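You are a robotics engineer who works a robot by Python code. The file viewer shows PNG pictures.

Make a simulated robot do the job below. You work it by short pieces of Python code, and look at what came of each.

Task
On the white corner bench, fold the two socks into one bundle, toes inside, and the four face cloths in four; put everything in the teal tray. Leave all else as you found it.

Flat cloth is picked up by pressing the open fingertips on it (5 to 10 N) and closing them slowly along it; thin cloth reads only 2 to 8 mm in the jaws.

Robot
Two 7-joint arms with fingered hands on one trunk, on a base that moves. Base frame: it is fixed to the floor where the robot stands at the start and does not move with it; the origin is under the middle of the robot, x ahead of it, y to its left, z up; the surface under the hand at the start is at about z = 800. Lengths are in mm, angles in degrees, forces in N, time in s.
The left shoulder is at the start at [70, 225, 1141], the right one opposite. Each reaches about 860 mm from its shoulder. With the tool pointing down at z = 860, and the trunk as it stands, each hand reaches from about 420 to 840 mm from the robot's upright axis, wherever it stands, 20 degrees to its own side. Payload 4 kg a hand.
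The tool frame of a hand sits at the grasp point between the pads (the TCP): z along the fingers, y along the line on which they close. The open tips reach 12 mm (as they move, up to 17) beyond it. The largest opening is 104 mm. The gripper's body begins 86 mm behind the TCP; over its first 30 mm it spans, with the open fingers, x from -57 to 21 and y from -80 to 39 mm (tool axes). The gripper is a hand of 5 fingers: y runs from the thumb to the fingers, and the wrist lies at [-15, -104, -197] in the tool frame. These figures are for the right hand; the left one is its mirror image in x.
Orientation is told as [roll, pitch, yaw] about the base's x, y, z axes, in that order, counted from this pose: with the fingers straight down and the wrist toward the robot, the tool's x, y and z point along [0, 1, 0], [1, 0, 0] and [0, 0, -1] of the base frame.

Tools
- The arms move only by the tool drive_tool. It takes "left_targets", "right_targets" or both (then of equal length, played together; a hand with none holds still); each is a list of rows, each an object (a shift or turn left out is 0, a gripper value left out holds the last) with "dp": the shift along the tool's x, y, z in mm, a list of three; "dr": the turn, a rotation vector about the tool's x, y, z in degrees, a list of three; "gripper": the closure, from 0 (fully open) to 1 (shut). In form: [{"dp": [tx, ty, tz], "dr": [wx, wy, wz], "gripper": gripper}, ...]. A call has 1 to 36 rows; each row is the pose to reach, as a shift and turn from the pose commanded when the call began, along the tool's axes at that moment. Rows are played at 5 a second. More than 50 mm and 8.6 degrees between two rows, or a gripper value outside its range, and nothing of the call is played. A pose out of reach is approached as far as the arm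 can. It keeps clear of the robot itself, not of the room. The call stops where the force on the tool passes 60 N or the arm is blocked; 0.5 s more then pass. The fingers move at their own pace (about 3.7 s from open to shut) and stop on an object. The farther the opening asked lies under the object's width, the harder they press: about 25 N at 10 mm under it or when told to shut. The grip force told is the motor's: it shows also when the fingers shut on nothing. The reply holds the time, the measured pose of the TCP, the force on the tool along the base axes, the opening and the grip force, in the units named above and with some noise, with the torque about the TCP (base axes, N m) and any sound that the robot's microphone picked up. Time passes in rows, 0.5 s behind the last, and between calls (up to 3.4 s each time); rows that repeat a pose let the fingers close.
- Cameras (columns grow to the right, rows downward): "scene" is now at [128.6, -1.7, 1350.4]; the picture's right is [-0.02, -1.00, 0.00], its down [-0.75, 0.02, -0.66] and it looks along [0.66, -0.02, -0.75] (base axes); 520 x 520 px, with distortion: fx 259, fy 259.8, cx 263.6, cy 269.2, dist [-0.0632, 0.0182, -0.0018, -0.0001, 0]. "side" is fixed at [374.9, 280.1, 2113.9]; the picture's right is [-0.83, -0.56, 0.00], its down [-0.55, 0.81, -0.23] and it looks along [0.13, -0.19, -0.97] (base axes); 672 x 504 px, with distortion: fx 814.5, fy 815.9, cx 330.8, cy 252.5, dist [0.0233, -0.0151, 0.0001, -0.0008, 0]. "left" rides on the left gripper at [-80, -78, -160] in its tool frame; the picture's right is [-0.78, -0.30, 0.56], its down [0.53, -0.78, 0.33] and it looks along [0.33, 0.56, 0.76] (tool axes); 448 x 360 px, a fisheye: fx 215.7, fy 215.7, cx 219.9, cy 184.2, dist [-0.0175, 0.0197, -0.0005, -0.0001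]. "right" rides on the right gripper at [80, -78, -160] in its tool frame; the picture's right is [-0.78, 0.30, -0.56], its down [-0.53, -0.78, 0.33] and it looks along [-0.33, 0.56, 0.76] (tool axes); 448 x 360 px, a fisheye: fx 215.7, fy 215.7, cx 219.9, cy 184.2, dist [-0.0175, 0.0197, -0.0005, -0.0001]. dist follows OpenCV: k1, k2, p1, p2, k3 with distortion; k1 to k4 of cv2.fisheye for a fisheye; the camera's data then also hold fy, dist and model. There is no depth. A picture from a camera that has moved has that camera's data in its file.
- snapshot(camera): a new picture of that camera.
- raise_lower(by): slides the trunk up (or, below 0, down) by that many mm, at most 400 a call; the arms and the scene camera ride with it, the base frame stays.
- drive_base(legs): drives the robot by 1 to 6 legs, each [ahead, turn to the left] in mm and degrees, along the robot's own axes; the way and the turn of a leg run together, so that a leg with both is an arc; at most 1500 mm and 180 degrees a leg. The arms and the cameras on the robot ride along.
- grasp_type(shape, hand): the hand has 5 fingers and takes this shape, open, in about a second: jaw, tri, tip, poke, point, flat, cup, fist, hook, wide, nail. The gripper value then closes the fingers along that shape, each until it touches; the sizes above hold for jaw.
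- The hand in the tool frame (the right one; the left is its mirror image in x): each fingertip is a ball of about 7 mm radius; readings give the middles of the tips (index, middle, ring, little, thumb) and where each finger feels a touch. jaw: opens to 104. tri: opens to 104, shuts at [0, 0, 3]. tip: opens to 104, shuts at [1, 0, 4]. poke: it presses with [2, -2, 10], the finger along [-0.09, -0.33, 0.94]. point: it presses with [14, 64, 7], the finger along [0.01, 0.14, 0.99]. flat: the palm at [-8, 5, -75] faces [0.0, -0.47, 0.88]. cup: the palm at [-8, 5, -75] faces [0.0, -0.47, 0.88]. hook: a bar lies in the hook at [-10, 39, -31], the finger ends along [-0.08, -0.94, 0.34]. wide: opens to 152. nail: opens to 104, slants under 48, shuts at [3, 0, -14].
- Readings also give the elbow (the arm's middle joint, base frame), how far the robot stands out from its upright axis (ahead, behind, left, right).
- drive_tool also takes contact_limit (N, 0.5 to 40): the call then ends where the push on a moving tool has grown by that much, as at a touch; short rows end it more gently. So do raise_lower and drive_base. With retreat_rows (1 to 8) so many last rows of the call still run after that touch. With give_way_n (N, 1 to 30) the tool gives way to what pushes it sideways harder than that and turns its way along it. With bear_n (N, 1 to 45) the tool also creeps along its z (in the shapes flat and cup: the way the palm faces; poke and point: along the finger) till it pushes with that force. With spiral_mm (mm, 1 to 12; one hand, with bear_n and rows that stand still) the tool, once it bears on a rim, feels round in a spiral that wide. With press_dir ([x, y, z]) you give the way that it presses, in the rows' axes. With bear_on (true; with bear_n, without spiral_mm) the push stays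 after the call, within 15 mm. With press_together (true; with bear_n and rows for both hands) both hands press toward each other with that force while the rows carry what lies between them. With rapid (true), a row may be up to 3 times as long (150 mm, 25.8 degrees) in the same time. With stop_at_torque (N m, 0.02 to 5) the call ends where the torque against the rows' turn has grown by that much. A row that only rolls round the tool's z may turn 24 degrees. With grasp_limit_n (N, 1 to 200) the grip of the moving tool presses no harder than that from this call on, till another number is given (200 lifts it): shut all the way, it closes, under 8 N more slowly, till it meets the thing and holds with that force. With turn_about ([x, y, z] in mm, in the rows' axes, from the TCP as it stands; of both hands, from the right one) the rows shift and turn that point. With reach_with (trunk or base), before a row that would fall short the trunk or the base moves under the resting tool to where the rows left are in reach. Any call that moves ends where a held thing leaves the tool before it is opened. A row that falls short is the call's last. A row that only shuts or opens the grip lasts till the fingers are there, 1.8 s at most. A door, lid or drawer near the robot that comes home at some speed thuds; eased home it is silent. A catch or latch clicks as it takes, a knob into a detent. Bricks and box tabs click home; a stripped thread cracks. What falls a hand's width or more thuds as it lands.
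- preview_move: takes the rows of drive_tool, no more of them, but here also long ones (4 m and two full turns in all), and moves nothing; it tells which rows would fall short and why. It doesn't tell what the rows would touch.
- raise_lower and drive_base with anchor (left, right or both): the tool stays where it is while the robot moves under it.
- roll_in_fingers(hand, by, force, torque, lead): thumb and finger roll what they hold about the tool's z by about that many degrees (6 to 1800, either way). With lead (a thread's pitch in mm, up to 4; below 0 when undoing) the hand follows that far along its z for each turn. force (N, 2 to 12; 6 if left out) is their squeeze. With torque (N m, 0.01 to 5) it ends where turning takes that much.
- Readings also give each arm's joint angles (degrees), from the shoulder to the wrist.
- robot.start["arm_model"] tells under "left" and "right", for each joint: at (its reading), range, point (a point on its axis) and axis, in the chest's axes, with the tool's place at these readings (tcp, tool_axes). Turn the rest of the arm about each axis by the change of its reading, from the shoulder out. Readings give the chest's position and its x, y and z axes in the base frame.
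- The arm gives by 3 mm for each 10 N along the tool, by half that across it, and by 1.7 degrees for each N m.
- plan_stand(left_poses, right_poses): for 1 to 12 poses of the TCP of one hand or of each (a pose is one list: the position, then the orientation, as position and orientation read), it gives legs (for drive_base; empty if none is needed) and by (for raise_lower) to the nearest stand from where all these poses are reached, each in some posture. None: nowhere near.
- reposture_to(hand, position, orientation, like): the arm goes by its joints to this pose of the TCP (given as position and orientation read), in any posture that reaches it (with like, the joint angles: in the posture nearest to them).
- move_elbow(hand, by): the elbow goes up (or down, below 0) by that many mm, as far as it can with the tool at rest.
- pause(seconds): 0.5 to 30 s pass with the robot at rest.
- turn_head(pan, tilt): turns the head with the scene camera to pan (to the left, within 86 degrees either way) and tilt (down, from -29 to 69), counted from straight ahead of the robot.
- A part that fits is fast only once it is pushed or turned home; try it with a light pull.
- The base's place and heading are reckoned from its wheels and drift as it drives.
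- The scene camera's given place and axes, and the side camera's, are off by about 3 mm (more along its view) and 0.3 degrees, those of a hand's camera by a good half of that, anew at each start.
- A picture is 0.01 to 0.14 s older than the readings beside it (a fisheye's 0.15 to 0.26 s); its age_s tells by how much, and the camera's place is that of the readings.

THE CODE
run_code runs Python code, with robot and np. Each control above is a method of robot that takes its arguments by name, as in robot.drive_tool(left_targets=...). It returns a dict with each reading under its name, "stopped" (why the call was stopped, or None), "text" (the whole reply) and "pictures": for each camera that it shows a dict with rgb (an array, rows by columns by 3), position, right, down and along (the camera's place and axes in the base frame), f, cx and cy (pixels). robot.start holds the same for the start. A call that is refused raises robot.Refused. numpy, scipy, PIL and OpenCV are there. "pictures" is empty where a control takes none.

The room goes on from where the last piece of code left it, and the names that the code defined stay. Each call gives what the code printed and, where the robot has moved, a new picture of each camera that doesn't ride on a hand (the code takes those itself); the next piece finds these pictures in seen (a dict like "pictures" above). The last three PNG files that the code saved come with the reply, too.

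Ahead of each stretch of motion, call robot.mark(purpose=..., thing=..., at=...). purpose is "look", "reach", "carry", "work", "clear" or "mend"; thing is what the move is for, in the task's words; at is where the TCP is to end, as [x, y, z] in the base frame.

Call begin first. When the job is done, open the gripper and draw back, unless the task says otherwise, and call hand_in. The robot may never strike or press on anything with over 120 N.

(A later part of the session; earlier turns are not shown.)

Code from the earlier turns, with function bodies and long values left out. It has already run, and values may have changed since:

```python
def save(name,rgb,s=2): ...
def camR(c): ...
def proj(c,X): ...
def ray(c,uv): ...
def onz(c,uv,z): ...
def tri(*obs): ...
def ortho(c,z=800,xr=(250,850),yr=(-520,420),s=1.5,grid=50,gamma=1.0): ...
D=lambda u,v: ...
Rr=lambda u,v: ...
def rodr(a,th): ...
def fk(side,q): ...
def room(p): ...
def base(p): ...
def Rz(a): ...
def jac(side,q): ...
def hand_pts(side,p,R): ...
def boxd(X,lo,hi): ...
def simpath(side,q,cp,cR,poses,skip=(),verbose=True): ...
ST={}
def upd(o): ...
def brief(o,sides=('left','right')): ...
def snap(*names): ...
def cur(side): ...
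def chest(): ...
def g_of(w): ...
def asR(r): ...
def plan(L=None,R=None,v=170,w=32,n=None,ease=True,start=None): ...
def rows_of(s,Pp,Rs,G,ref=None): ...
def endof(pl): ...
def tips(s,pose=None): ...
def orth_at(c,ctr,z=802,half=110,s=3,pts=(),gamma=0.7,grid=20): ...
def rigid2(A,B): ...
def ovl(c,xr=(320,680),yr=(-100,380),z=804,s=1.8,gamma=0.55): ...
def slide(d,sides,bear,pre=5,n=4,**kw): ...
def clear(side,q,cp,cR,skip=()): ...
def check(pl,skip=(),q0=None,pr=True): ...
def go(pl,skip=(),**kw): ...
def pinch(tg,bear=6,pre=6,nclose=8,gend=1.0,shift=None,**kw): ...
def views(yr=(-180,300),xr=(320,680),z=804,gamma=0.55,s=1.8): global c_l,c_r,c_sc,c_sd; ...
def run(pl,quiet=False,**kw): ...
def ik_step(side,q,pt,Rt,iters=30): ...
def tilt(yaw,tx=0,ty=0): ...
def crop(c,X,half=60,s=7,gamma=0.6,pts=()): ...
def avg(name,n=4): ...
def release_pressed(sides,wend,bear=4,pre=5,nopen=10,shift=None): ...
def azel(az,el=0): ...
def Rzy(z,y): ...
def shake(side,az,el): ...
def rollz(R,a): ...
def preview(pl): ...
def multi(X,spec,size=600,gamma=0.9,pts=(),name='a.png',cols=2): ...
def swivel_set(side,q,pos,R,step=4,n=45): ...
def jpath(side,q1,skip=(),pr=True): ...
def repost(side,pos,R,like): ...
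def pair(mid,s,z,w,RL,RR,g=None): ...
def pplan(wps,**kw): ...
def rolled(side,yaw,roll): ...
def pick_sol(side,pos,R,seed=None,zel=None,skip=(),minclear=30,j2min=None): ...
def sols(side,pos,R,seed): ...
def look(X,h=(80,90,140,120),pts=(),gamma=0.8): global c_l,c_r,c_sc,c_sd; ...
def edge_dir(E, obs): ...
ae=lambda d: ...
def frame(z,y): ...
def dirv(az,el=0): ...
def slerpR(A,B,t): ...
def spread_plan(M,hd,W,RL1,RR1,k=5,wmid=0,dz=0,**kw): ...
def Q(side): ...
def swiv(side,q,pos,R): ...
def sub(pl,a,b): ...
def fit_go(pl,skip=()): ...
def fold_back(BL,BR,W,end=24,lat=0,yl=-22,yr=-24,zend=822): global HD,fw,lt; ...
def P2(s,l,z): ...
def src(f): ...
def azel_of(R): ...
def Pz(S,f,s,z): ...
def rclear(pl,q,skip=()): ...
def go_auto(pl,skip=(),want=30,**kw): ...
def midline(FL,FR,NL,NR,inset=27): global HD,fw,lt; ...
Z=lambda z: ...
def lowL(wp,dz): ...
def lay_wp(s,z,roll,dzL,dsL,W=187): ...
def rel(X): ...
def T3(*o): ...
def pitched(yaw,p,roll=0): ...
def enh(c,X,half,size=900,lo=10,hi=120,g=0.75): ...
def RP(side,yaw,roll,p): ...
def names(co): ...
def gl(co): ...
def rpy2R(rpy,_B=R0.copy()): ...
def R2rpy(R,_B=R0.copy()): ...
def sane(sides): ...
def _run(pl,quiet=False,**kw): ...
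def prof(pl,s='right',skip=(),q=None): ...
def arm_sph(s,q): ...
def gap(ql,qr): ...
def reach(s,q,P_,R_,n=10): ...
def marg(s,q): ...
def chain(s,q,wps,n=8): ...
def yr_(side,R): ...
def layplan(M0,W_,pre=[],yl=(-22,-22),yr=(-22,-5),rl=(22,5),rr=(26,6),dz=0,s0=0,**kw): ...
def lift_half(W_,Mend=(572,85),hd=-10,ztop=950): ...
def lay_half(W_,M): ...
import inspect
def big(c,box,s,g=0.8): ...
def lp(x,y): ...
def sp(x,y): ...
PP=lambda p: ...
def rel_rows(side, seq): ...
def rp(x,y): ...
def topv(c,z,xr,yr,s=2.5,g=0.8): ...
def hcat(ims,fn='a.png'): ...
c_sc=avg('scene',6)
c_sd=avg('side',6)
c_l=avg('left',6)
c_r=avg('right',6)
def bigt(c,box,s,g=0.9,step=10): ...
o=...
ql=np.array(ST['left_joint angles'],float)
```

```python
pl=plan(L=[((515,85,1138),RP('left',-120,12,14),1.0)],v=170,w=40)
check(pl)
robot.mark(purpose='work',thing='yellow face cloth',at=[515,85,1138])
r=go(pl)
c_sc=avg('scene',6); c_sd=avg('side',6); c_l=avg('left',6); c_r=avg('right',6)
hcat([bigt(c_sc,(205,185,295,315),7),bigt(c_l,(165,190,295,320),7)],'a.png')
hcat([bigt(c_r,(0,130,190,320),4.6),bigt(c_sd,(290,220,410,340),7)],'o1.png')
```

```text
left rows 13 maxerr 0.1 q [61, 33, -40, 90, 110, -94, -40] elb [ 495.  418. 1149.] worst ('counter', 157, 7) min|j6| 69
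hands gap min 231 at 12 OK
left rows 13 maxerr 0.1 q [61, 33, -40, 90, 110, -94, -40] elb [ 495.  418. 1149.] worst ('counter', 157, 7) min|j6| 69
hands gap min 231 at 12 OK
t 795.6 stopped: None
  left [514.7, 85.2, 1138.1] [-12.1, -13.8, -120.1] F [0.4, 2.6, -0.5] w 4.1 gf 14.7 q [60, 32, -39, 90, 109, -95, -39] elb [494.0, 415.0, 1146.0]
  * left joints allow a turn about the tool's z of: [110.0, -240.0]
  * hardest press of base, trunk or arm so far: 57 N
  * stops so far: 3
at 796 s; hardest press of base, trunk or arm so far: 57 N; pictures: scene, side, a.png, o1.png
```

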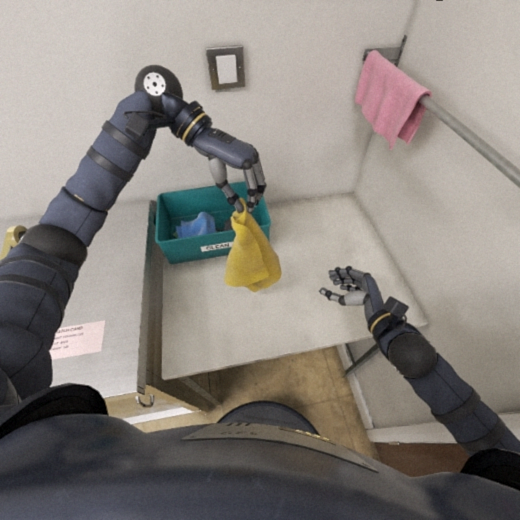

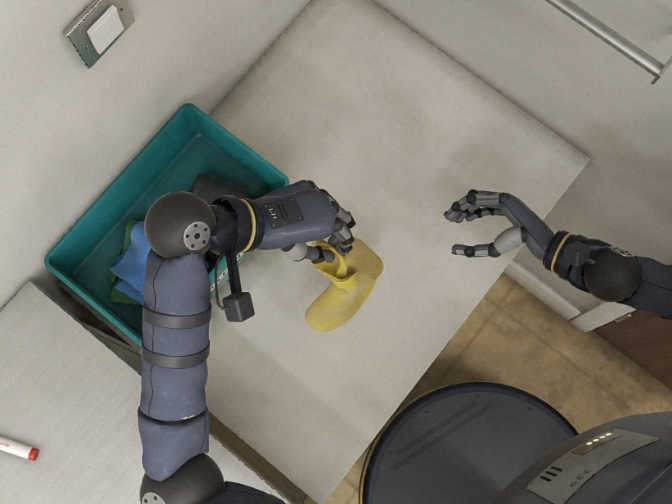

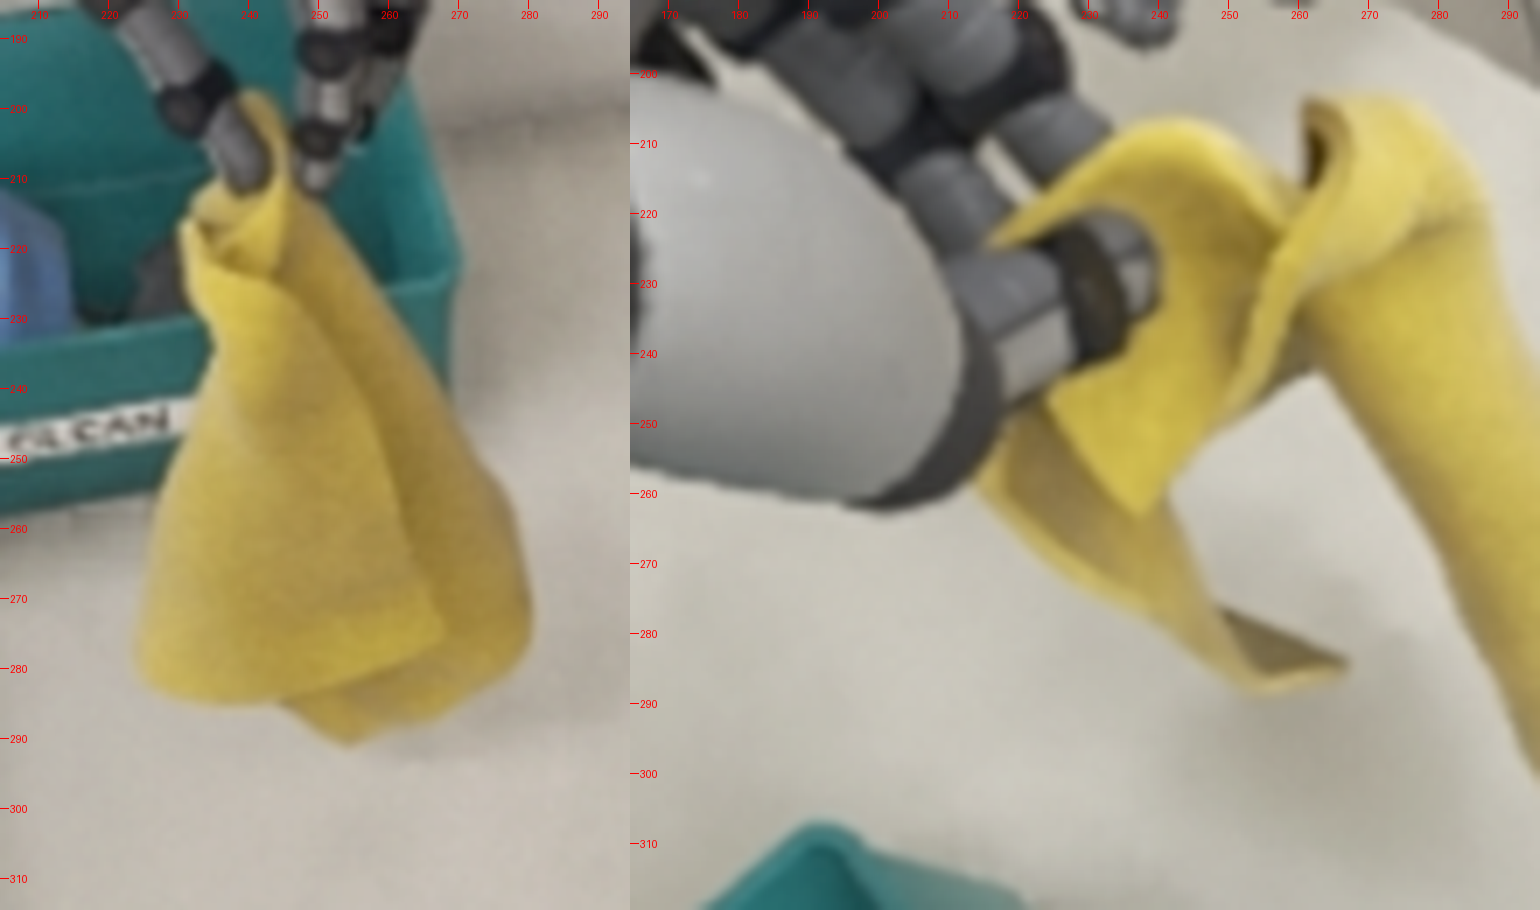

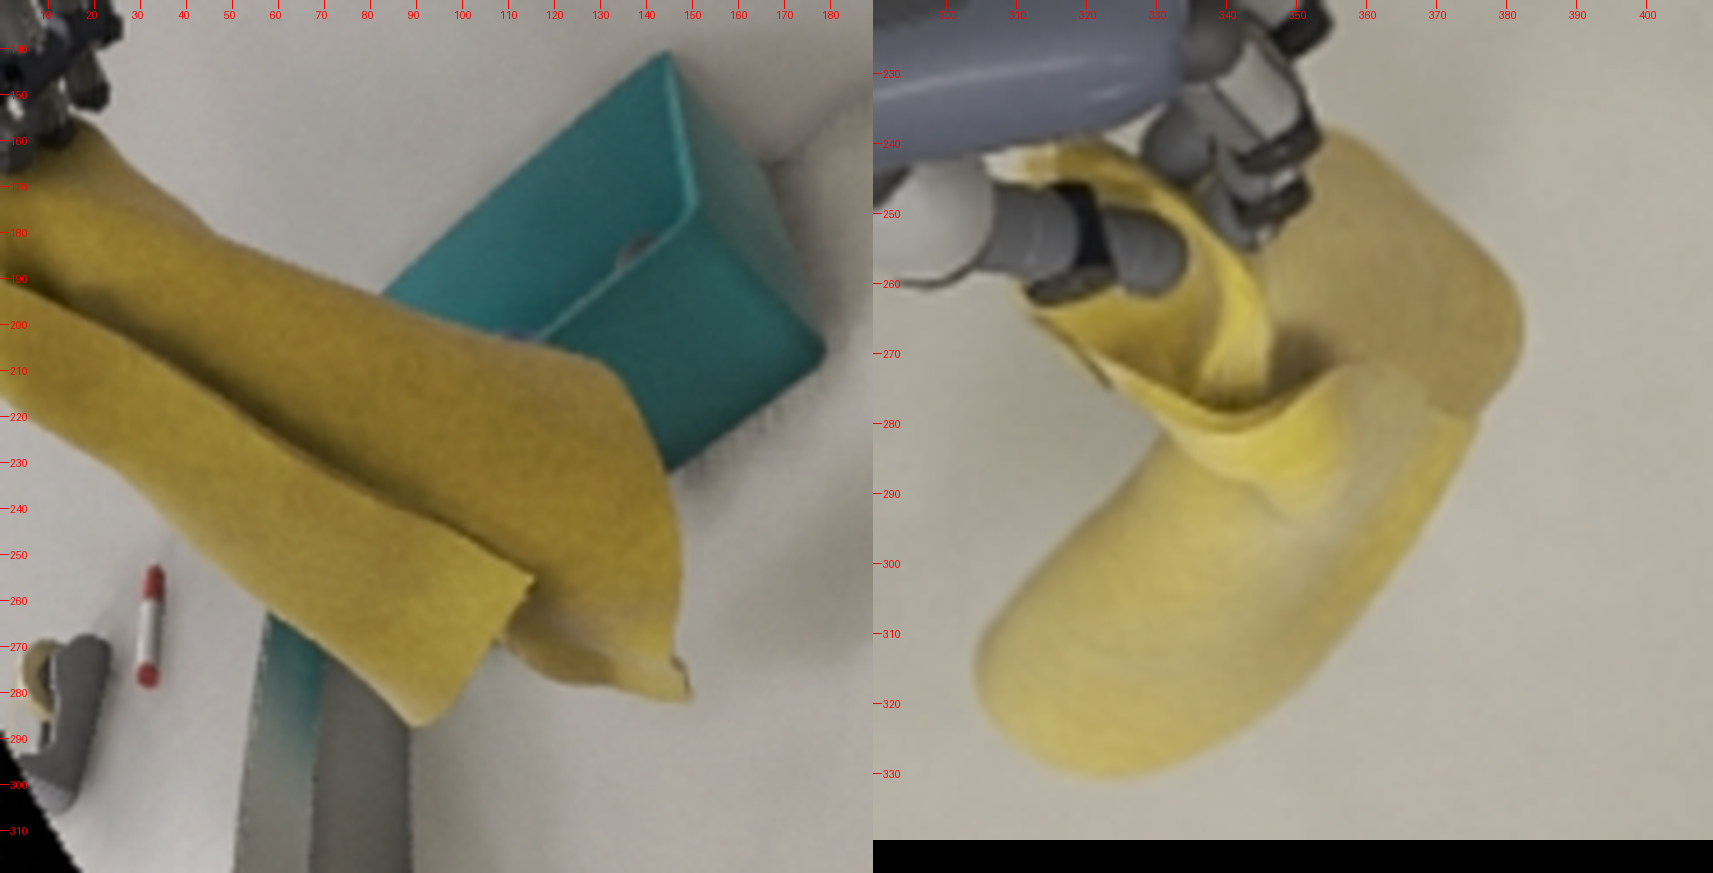

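```python
B,e=tri((c_sc,(268,276)),(c_r,(115.5,255.3)),(c_sd,(376,280))); print('B',np.round(B),np.round(e,1))
C_,e=tri((c_sc,(254,291)),(c_r,(149.5,282))); print('C',np.round(C_),np.round(e,1))
def rayv(c,p):
    v=ray(c,p); v=v[1] if isinstance(v,tuple) else v
    return np.array(v)/np.linalg.norm(v)
def curve_match(c1,pts1,c2,poly2,dr=(150,700)):
    # for each px in c1 find depth whose projection lies on polyline in c2
    from scipy.spatial import cKDTree
    poly=np.concatenate([np.linspace(poly2[i],poly2[i+1],40) for i in range(len(poly2)-1)])
    T=cKDTree(poly); out=[]
    for p in pts1:
        o=np.array(c1['position']); v=rayv(c1,p); ds=np.arange(dr[0],dr[1],1.0)
        Xs=o+ds[:,None]*v
        pp=np.array([proj(c2,X) for X in Xs]); d,_=T.query(pp); i=np.argmin(d)
        out.append(Xs[i]); print(p,np.round(Xs[i]),round(d[i],1))
    return out
print('AB edge'); curve_match(c_r,[(100,246),(85,240),(70,230),(50,217),(30,204)],c_sc,[(268,276),(263,265),(260,252),(257,241),(252,232),(246,226)])
print('BC edge'); curve_match(c_sc,[(262,279),(255,282),(245,285),(235,285)],c_sd,[(376,280),(367,296),(352,316),(340,326),(325,330),(310,327)])
print('inner lower edge'); curve_match(c_r,[(147,265),(148,250),(145,235),(139,220),(132,210)],c_sc,[(254,291),(260,288),(266,287),(272,284),(278,280),(280.5,272),(279,263),(277,256)])
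```

```text
B [461.  50. 964.] [0.3 0.1 0.5]
C [486.  81. 861.] [0.5 0.8]
AB edge
(100, 246) [468.  56. 984.] 0.1
(85, 240) [ 468.   61. 1004.] 0.2
(70, 230) [ 470.   63. 1025.] 0.1
(50, 217) [ 472.   67. 1053.] 0.2
(30, 204) [ 473.   71. 1080.] 0.2
BC edge
(262, 279) [460.  65. 958.] 0.1
(255, 282) [460.  82. 952.] 0.0
(245, 285) [462. 106. 947.] 0.3
(235, 285) [467. 129. 948.] 0.2
inner lower edge
(147, 265) [464.  40. 915.] 0.1
(148, 250) [468.  20. 932.] 0.1
(145, 235) [483.  12. 942.] 0.1
(139, 220) [506.  10. 951.] 0.1
(132, 210) [514.   9. 966.] 2.4
at 796 s; hardest press of base, trunk or arm so far: 57 N; pictures: none, as the robot has not moved
```

```python
RG=shake('right',56,-24)
def tips_at(side,P_,R_,w):
    h=w/2+7.5; s=1 if side=='right' else -1
    t=np.array([[6*s,h,4],[-11*s,h,4],[-27*s,h+1,0],[-42*s,h+2,-13],[0,-h,3]],float)
    return np.array(P_,float)+t@R_.T
print(np.round(tips_at('right',(455,72,974),RG,26)))
pre=np.array([447,25,978.])
print(np.round(tips_at('right',pre,RG,26)))
pl=plan(R=[((420,-30,975),shake('right',50,-25),g_of(28)),(pre,RG,g_of(26))],v=130)
check(pl); prof(pl,'right')
```

```text
[[475.  66. 978.]
 [472.  60. 962.]
 [467.  51. 949.]
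 [457.  35. 941.]
 [440.  86. 973.]]
[[467.  19. 982.]
 [464.  13. 966.]
 [459.   4. 953.]
 [449. -12. 945.]
 [432.  39. 977.]]
right rows 6 maxerr 0.2 q [7, 33, -45, 124, 5, -35, 99] elb [ -13. -218.  993.] worst ('wallR', 19, 2) min|j6| 33
hands gap min 157 at 5 OK
[('wallR', 29), ('wallR', 26), ('wallR', 21), ('wallR', 19), ('wallR', 25), ('wallR', 31), ('wallR', 34)]
at 796 s; hardest press of base, trunk or arm so far: 57 N; pictures: none, as the robot has not moved
```

```python
robot.mark(purpose='reach',thing='yellow face cloth',at=[455,72,974])
r=go(pl)
c_sc=avg('scene',5); c_sd=avg('side',5); c_r=avg('right',5)
hcat([bigt(c_sc,(225,235,305,315),9),bigt(c_r,(130,150,270,290),5.2)],'a.png')
hcat([bigt(c_sd,(330,220,430,320),8)],'o1.png')
print(np.round(proj(c_r,B)),np.round(tips('right')))
```

```text
right rows 6 maxerr 0.2 q [7, 33, -45, 124, 5, -35, 99] elb [ -13. -218.  993.] worst ('wallR', 19, 2) min|j6| 33
hands gap min 157 at 5 OK
t 798.0 stopped: None
  right [446.9, 25.2, 978.4] [66.0, -0.4, -33.8] F [-1.4, -5.3, 0.4] w 27.8 gf 0.0 q [7, 33, -45, 124, 5, -34, 99] elb [-13.0, -218.0, 993.0]
  * right joints allow a turn about the tool's z of: [120.0, -320.0]
  * hardest press of base, trunk or arm so far: 57 N
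  * stops so far: 3
[199. 231.] [[466.  19. 982.]
 [463.  13. 966.]
 [458.   5. 954.]
 [451. -12. 944.]
 [431.  40. 977.]]
at 798 s; hardest press of base, trunk or arm so far: 57 N; pictures: scene, side, a.png, o1.png
```

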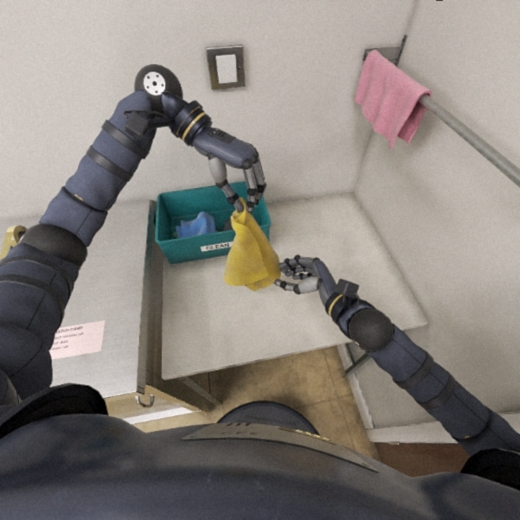

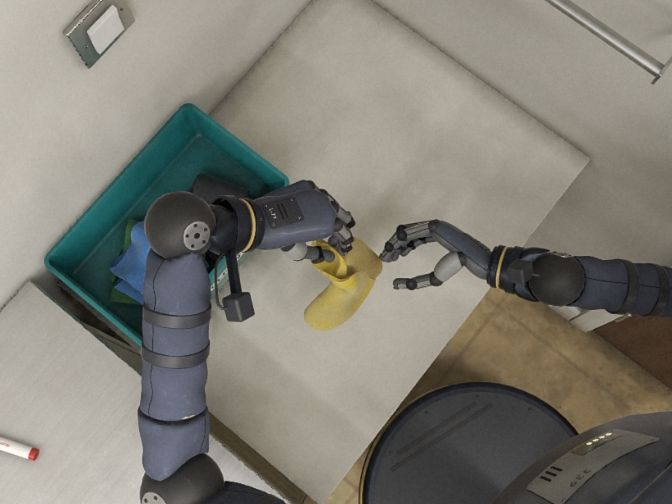

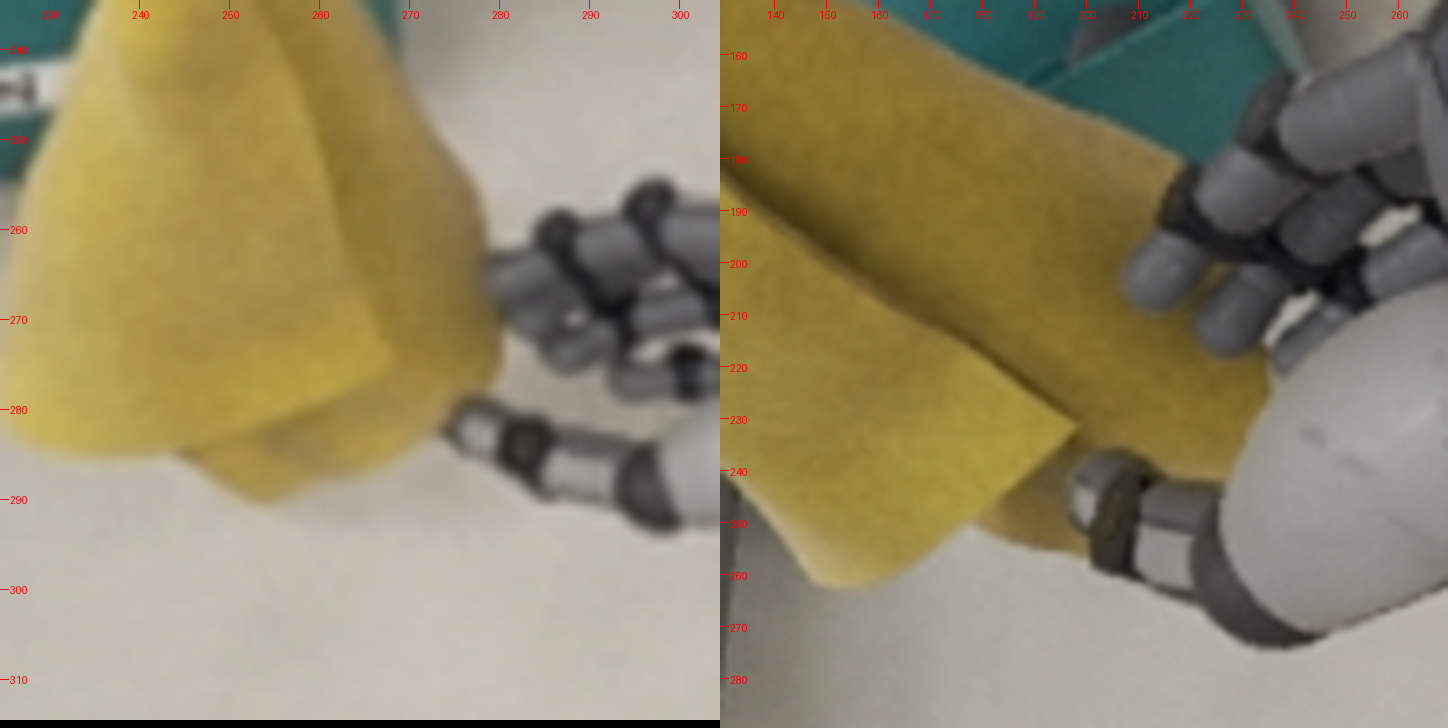

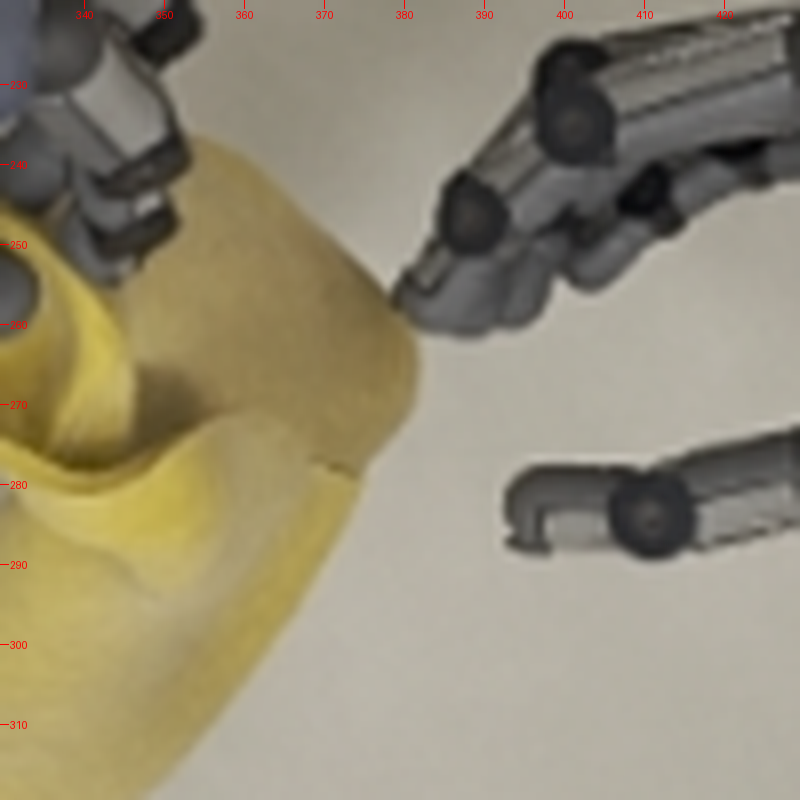

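```python
B,e=tri((c_sc,(268,274.5)),(c_r,(198.5,231.5)),(c_sd,(374.5,279.5))); print(np.round(B),e)
pl=plan(R=[((456,44,977),RG,g_of(26)),((458,73,975),RG,g_of(26))],v=55)
r=go(pl)
c_sc=avg('scene',5); c_sd=avg('side',5); c_r=avg('right',5)
hcat([bigt(c_sc,(215,235,295,315),9),bigt(c_r,(140,150,280,290),5.2)],'a.png')
hcat([bigt(c_sd,(310,230,410,330),8)],'o1.png')
```

```text
[463.  50. 963.] [0.5, 1.6, 0.4]
right rows 7 maxerr 0.2 q [7, 24, -48, 122, -1, -39, 98] elb [   6. -175.  969.] worst ('wallR', 36, 0) min|j6| 35
hands gap min 134 at 6 OK
t 799.9 stopped: None
  right [457.8, 73.0, 975.4] [66.3, 0.2, -33.8] F [-0.3, -4.5, 0.3] w 27.8 gf 0.1 q [6, 24, -47, 122, 0, -38, 98] elb [5.0, -173.0, 968.0]
  * right joints allow a turn about the tool's z of: [120.0, -320.0]
  * hardest press of base, trunk or arm so far: 57 N
  * stops so far: 3
at 800 s; hardest press of base, trunk or arm so far: 57 N; pictures: scene, side, a.png, o1.png
```

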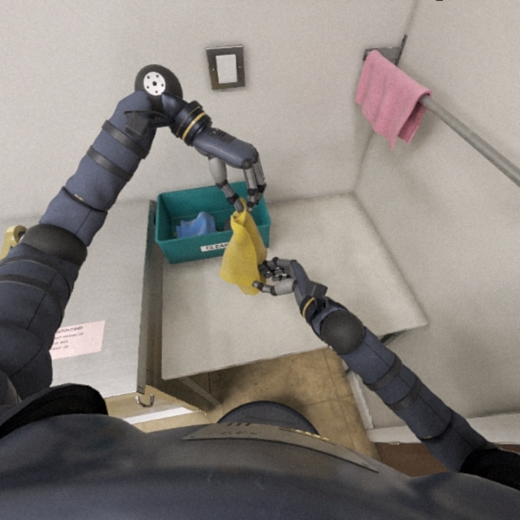

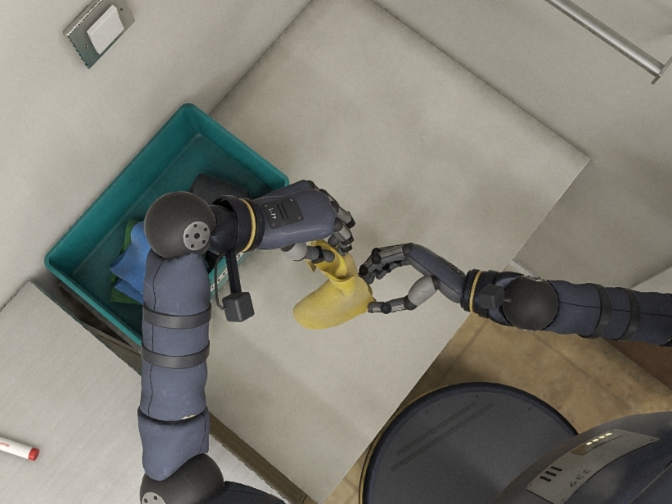

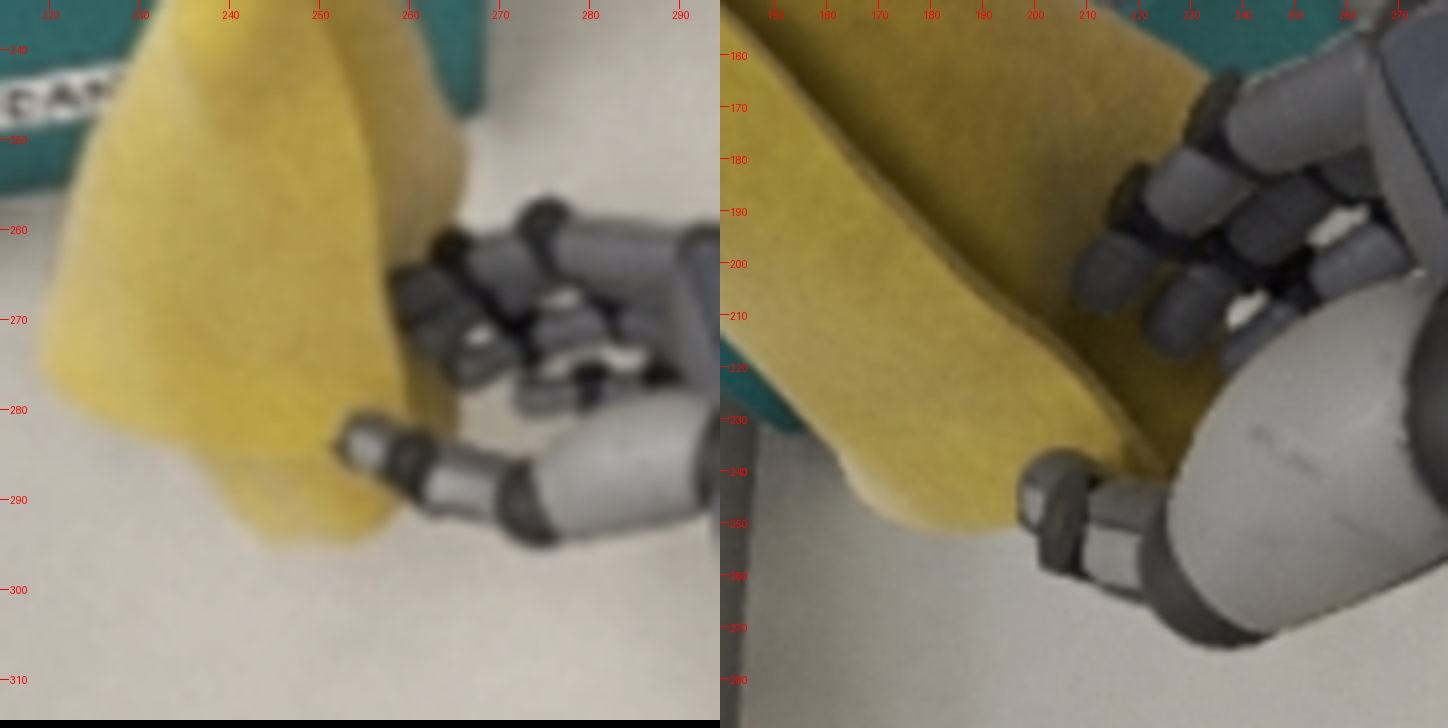

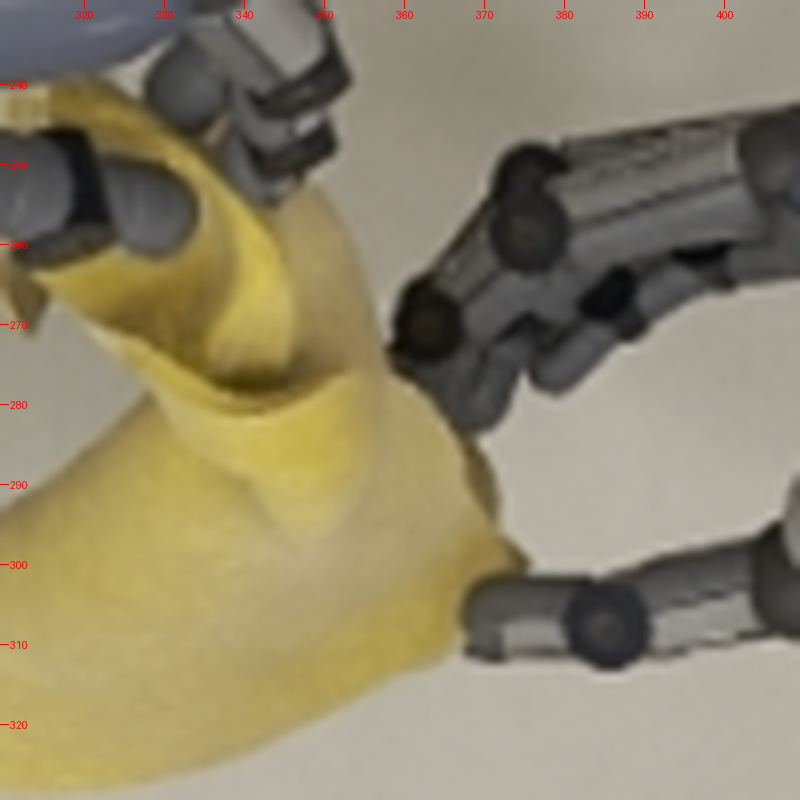

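```python
E=curve_match(c_r,[(226,239),(216,227),(200,213),(185,201),(170,186)],c_sd,[(375.5,301),(370,293),(365,283),(358,276),(354,274)],dr=(100,300))
E2=curve_match(c_r,[(226,239),(216,227),(200,213),(185,201),(170,186)],c_sc,[(261,284),(259.5,276),(258,268),(256,255),(253,240)],dr=(100,300))
P0,Rc=cur('right')
for X in E+E2: print(np.round((X-P0)@Rc))
print(np.round(tips('right')))
print('BC',np.round(tri((c_r,(190,252)),(c_sc,(244,286)))[0]))
```

```text
(226, 239) [448.  73. 959.] 0.1
(216, 227) [453.  73. 975.] 0.2
(200, 213) [456.  76. 996.] 0.0
(185, 201) [ 457.   78. 1015.] 0.1
(170, 186) [ 459.   79. 1032.] 0.0
(226, 239) [445.  72. 962.] 0.1
(216, 227) [451.  72. 977.] 0.0
(200, 213) [ 452.   74. 1000.] 0.1
(185, 201) [ 453.   76. 1018.] 0.2
(170, 186) [ 455.   77. 1035.] 0.1
[-17.  -8.   2.]
[-2. -4. -2.]
[20. -3. -7.]
[ 37.  -4. -13.]
[ 55.  -2. -18.]
[-15. -10.  -2.]
[-0. -5. -5.]
[ 21.  -5. -12.]
[ 39.  -6. -17.]
[ 55.  -5. -23.]
[[477.  67. 979.]
 [474.  61. 963.]
 [469.  53. 950.]
 [461.  36. 940.]
 [442.  88. 974.]]
BC [450. 110. 964.]
at 800 s; hardest press of base, trunk or arm so far: 57 N; pictures: none, as the robot has not moved
```

```python
pl=plan(R=[((452,84,977),RG,g_of(23)),((450,91,978),RG,g_of(14)),((450,92,978),RG,1.0)],n=7,ease=False)
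Pp,Rs,G=pl['right']; print(np.round(Pp),np.round(G,2))
pl={'right':(np.r_[Pp,Pp[-1:],Pp[-1:]],list(Rs)+[Rs[-1]]*2,np.r_[G,1,1])}
```

```text
[[452.  85. 977.]
 [450.  89. 978.]
 [450.  91. 978.]
 [450.  91. 978.]
 [450.  92. 978.]
 [450.  92. 978.]
 [450.  92. 978.]] [0.79 0.82 0.86 0.89 0.93 0.96 1.  ]
at 800 s; hardest press of base, trunk or arm so far: 57 N; pictures: none, as the robot has not moved
```

```python
Pp=pl['right'][0]; Pp[0]=(454,80,976); Pp[1]=(451,87,977); pl['right'][2][:3]=(0.77,0.79,0.83)
r=run(pl,grasp_limit_n=14)
c_sc=avg('scene',5); c_sd=avg('side',5); c_r=avg('right',5)
hcat([bigt(c_sc,(205,235,285,315),9),bigt(c_r,(140,150,280,290),5.2)],'a.png')
hcat([bigt(c_sd,(310,240,410,340),8)],'o1.png')
```

```text
t 802.8 stopped: None
  right [450.0, 92.3, 977.6] [65.9, 0.1, -34.3] F [0.6, -3.8, -1.2] w 4.8 gf 14.3 q [4, 21, -48, 123, -4, -41, 97] elb [-0.0, -153.0, 961.0]
  * left_mean force: [0.47, 2.01, -0.38]
  * right_mean force: [0.55, -3.83, -1.2]
  * right joints allow a turn about the tool's z of: [70.0, -310.0]
  * hardest press of base, trunk or arm so far: 57 N
  * stops so far: 3
at 804 s; hardest press of base, trunk or arm so far: 57 N; pictures: scene, side, a.png, o1.png
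```

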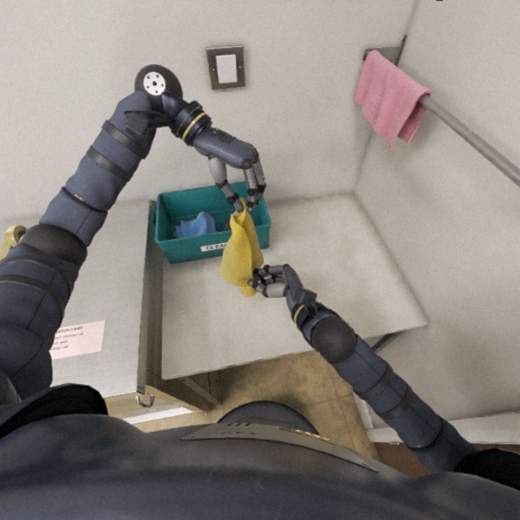

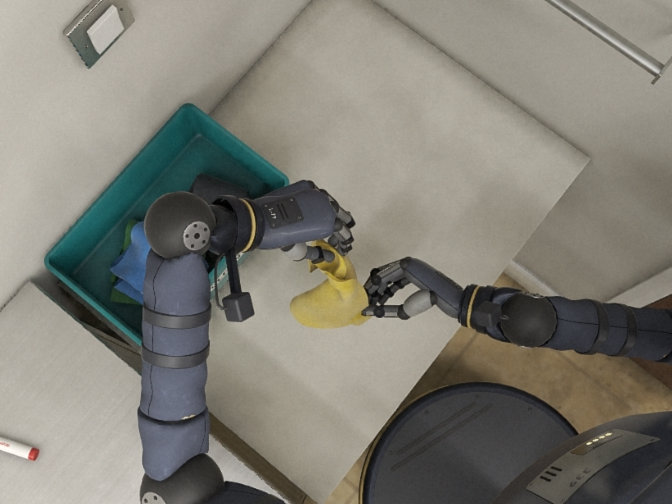

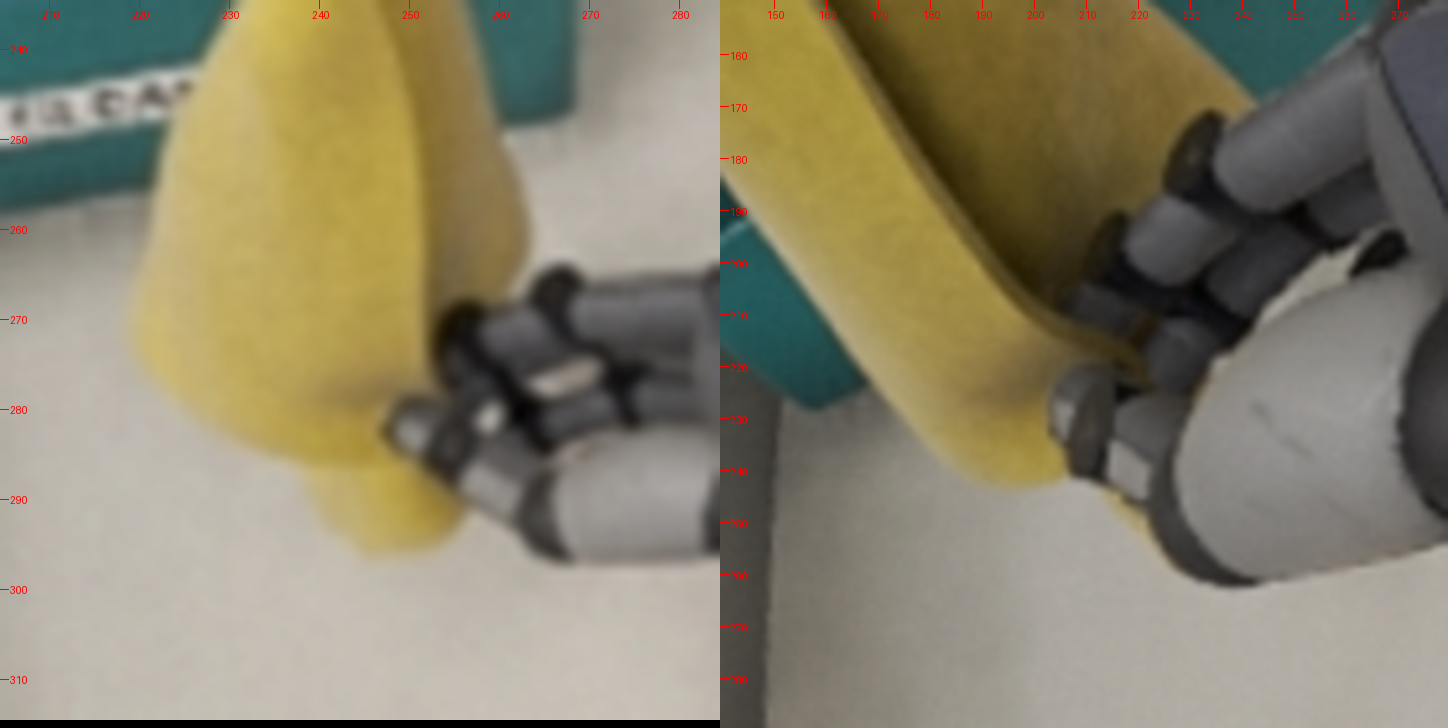

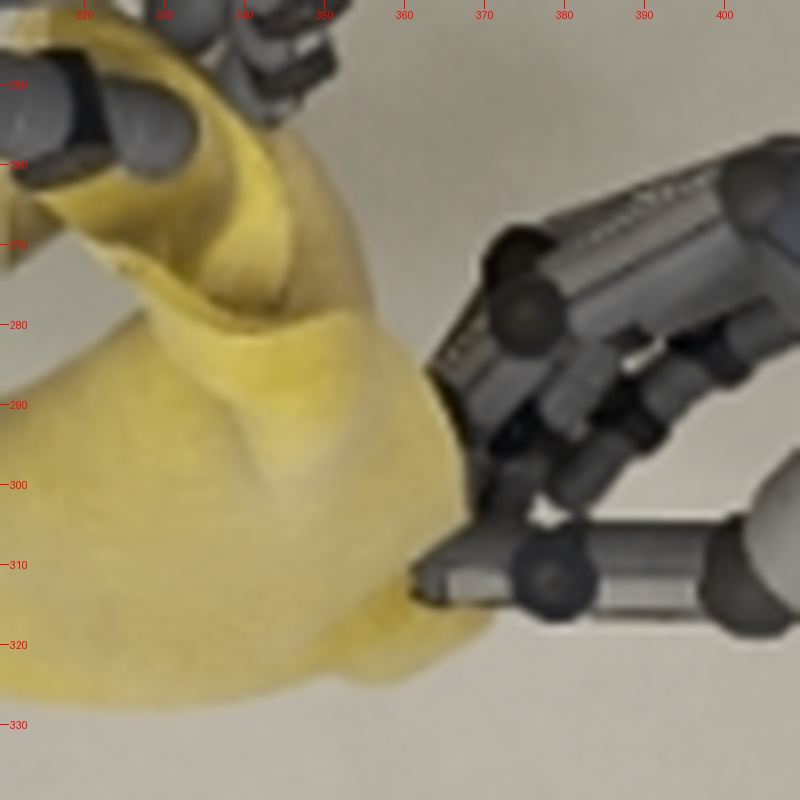

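```python
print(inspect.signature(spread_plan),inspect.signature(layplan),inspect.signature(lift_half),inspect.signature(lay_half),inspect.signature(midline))
pl=spread_plan((590,100,1085),-10,200,rolled('left',-22,24),rolled('right',-24,28),wmid=6,w=30)
check(pl); prof(pl,'right')
print(np.round(np.linalg.norm(pl['left'][0]-pl['right'][0],axis=1)))
print(np.round(pl['left'][0][::3])); print(np.round(pl['right'][0][::3]))
```

```text
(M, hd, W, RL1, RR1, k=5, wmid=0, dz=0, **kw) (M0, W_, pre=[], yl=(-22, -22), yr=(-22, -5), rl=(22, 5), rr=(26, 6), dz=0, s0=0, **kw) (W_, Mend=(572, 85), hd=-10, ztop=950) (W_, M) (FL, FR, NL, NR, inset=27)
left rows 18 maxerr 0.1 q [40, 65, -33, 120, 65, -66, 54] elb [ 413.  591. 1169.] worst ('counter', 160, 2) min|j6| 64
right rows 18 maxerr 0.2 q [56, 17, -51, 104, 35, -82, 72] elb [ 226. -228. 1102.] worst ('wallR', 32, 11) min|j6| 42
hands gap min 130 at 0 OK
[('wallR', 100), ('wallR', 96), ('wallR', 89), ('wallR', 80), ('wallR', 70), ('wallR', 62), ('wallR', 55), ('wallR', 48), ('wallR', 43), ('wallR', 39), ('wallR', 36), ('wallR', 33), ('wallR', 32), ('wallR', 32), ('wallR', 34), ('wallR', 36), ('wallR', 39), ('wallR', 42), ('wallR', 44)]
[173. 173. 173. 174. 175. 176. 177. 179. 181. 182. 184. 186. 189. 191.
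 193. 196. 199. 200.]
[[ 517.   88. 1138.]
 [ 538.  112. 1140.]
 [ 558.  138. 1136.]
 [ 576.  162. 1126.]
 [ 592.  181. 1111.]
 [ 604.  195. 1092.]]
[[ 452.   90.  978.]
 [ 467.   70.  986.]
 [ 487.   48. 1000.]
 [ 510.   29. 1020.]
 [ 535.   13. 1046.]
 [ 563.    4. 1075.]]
at 804 s; hardest press of base, trunk or arm so far: 57 N; pictures: none, as the robot has not moved
```

```python
robot.mark(purpose='work',thing='yellow face cloth',at=[607,198,1085])
r=go(pl)
look((590,100,990),h=(90,130,170,170),gamma=0.9)
```

```text
left rows 18 maxerr 0.1 q [40, 65, -33, 120, 65, -66, 54] elb [ 413.  591. 1169.] worst ('counter', 160, 2) min|j6| 64
right rows 18 maxerr 0.2 q [56, 17, -51, 104, 35, -82, 72] elb [ 226. -228. 1102.] worst ('wallR', 32, 11) min|j6| 42
hands gap min 130 at 0 OK
t 808.0 stopped: None
  left [608.2, 197.7, 1084.2] [-24.2, 0.1, -22.3] F [0.8, 1.2, 1.2] w 4.1 gf 14.7 q [40, 65, -34, 120, 66, -66, 54] elb [413.0, 591.0, 1169.0]
  right [572.7, 1.2, 1085.4] [27.9, -0.1, -23.8] F [-0.3, -2.8, -1.4] w 3.3 gf 14.4 q [56, 17, -51, 104, 35, -82, 72] elb [226.0, -228.0, 1102.0]
  * left joints allow a turn about the tool's z of: [200.0, -130.0]
  * right joints allow a turn about the tool's z of: [120.0, -210.0]
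  * hardest press of base, trunk or arm so far: 57 N
  * stops so far: 3
at 809 s; hardest press of base, trunk or arm so far: 57 N; pictures: scene, side, a.png
```

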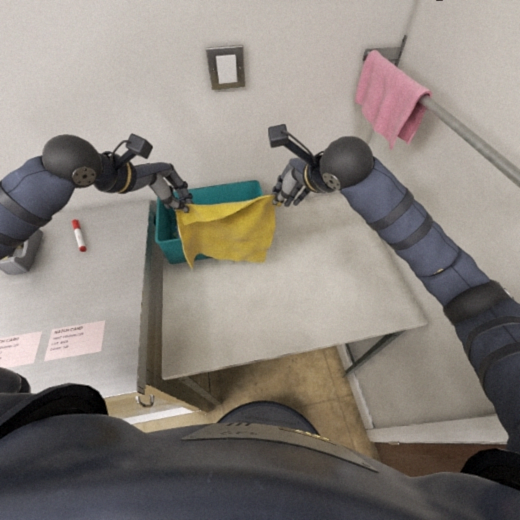

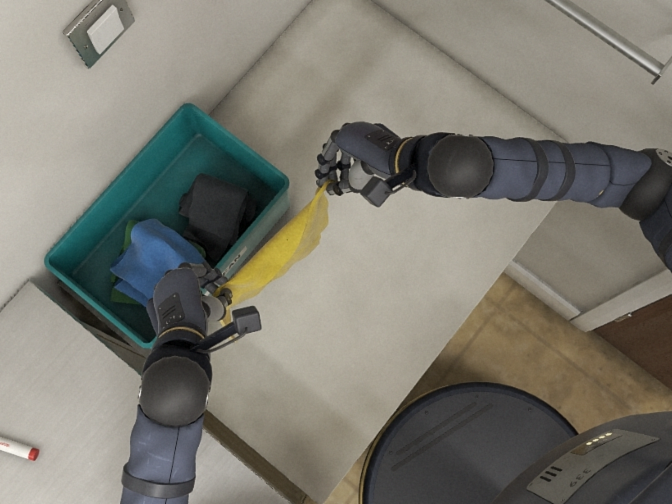

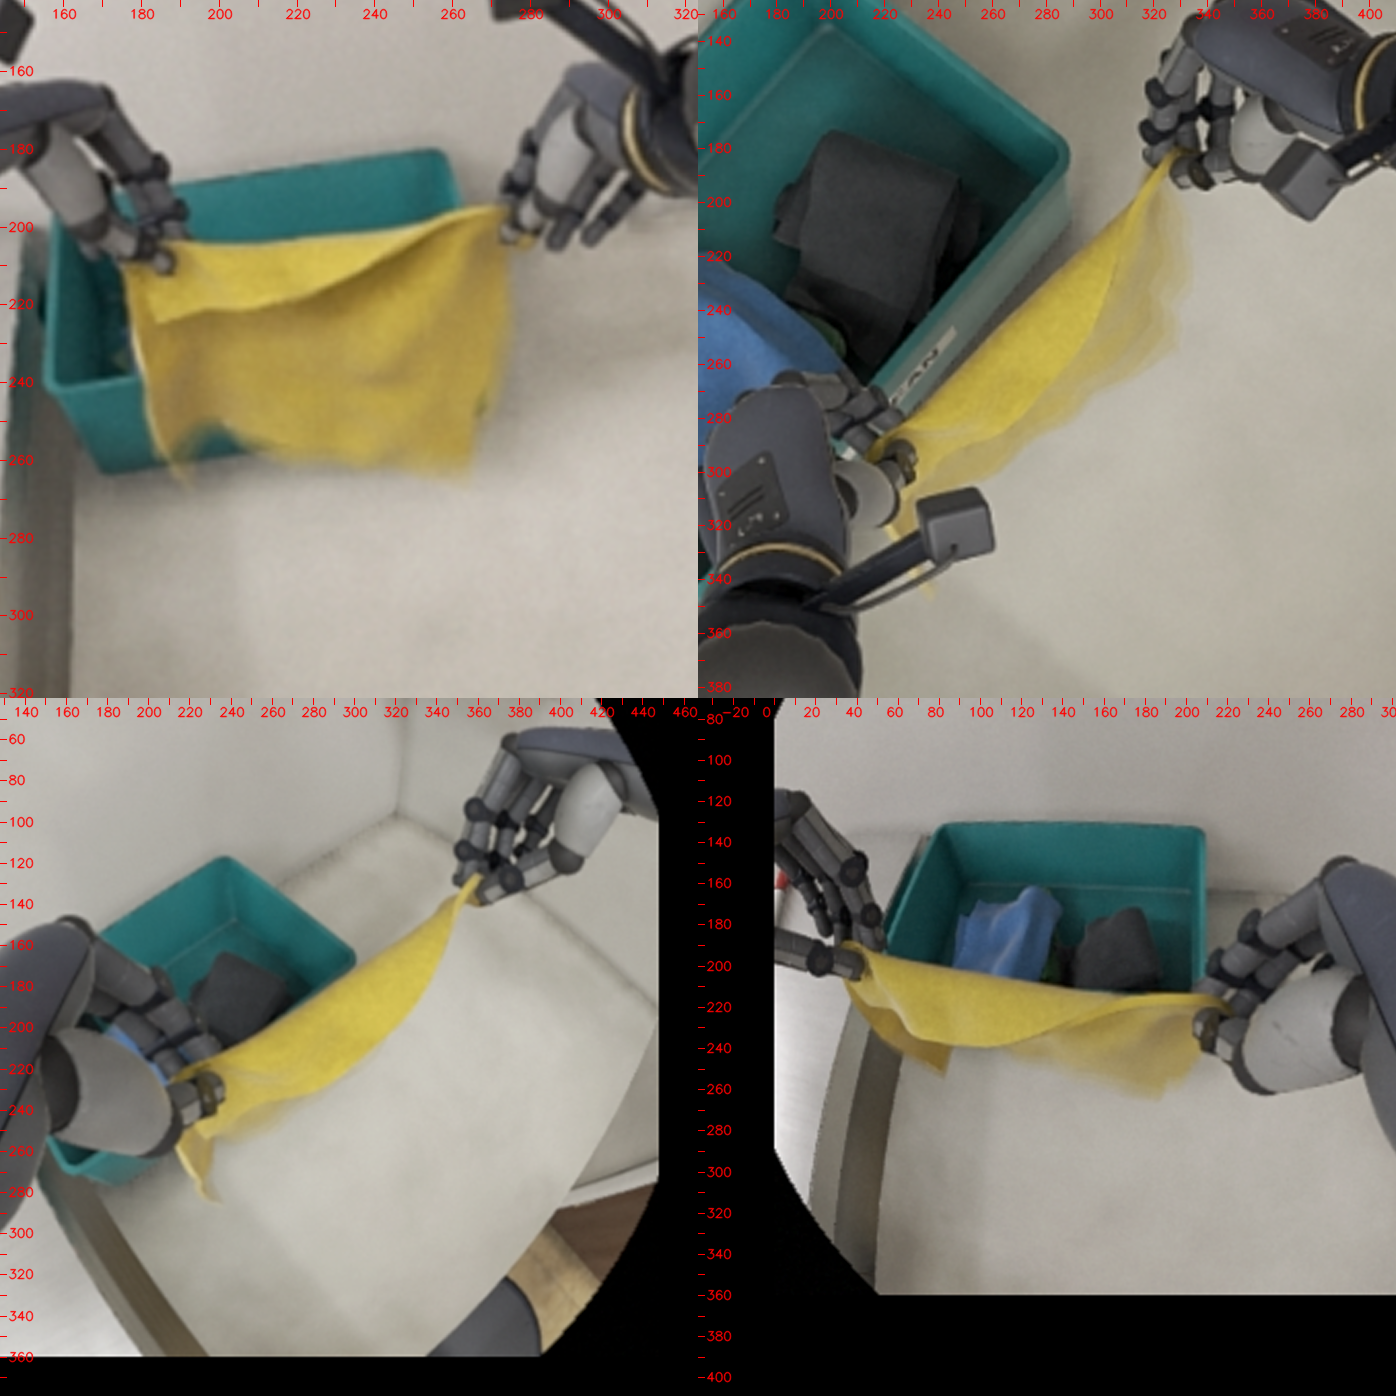

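```python
c_sc=avg('scene',5); c_sd=avg('side',5); c_r=avg('right',5); c_l=avg('left',5)
hcat([bigt(c_sc,(165,180,295,290),7),bigt(c_l,(190,190,300,300),7)],'a.png')
hcat([bigt(c_r,(10,170,230,290),4.4),bigt(c_sd,(200,170,350,360),4.5)],'o1.png')
```

```text
at 813 s; hardest press of base, trunk or arm so far: 57 N; pictures: a.png, o1.png
```

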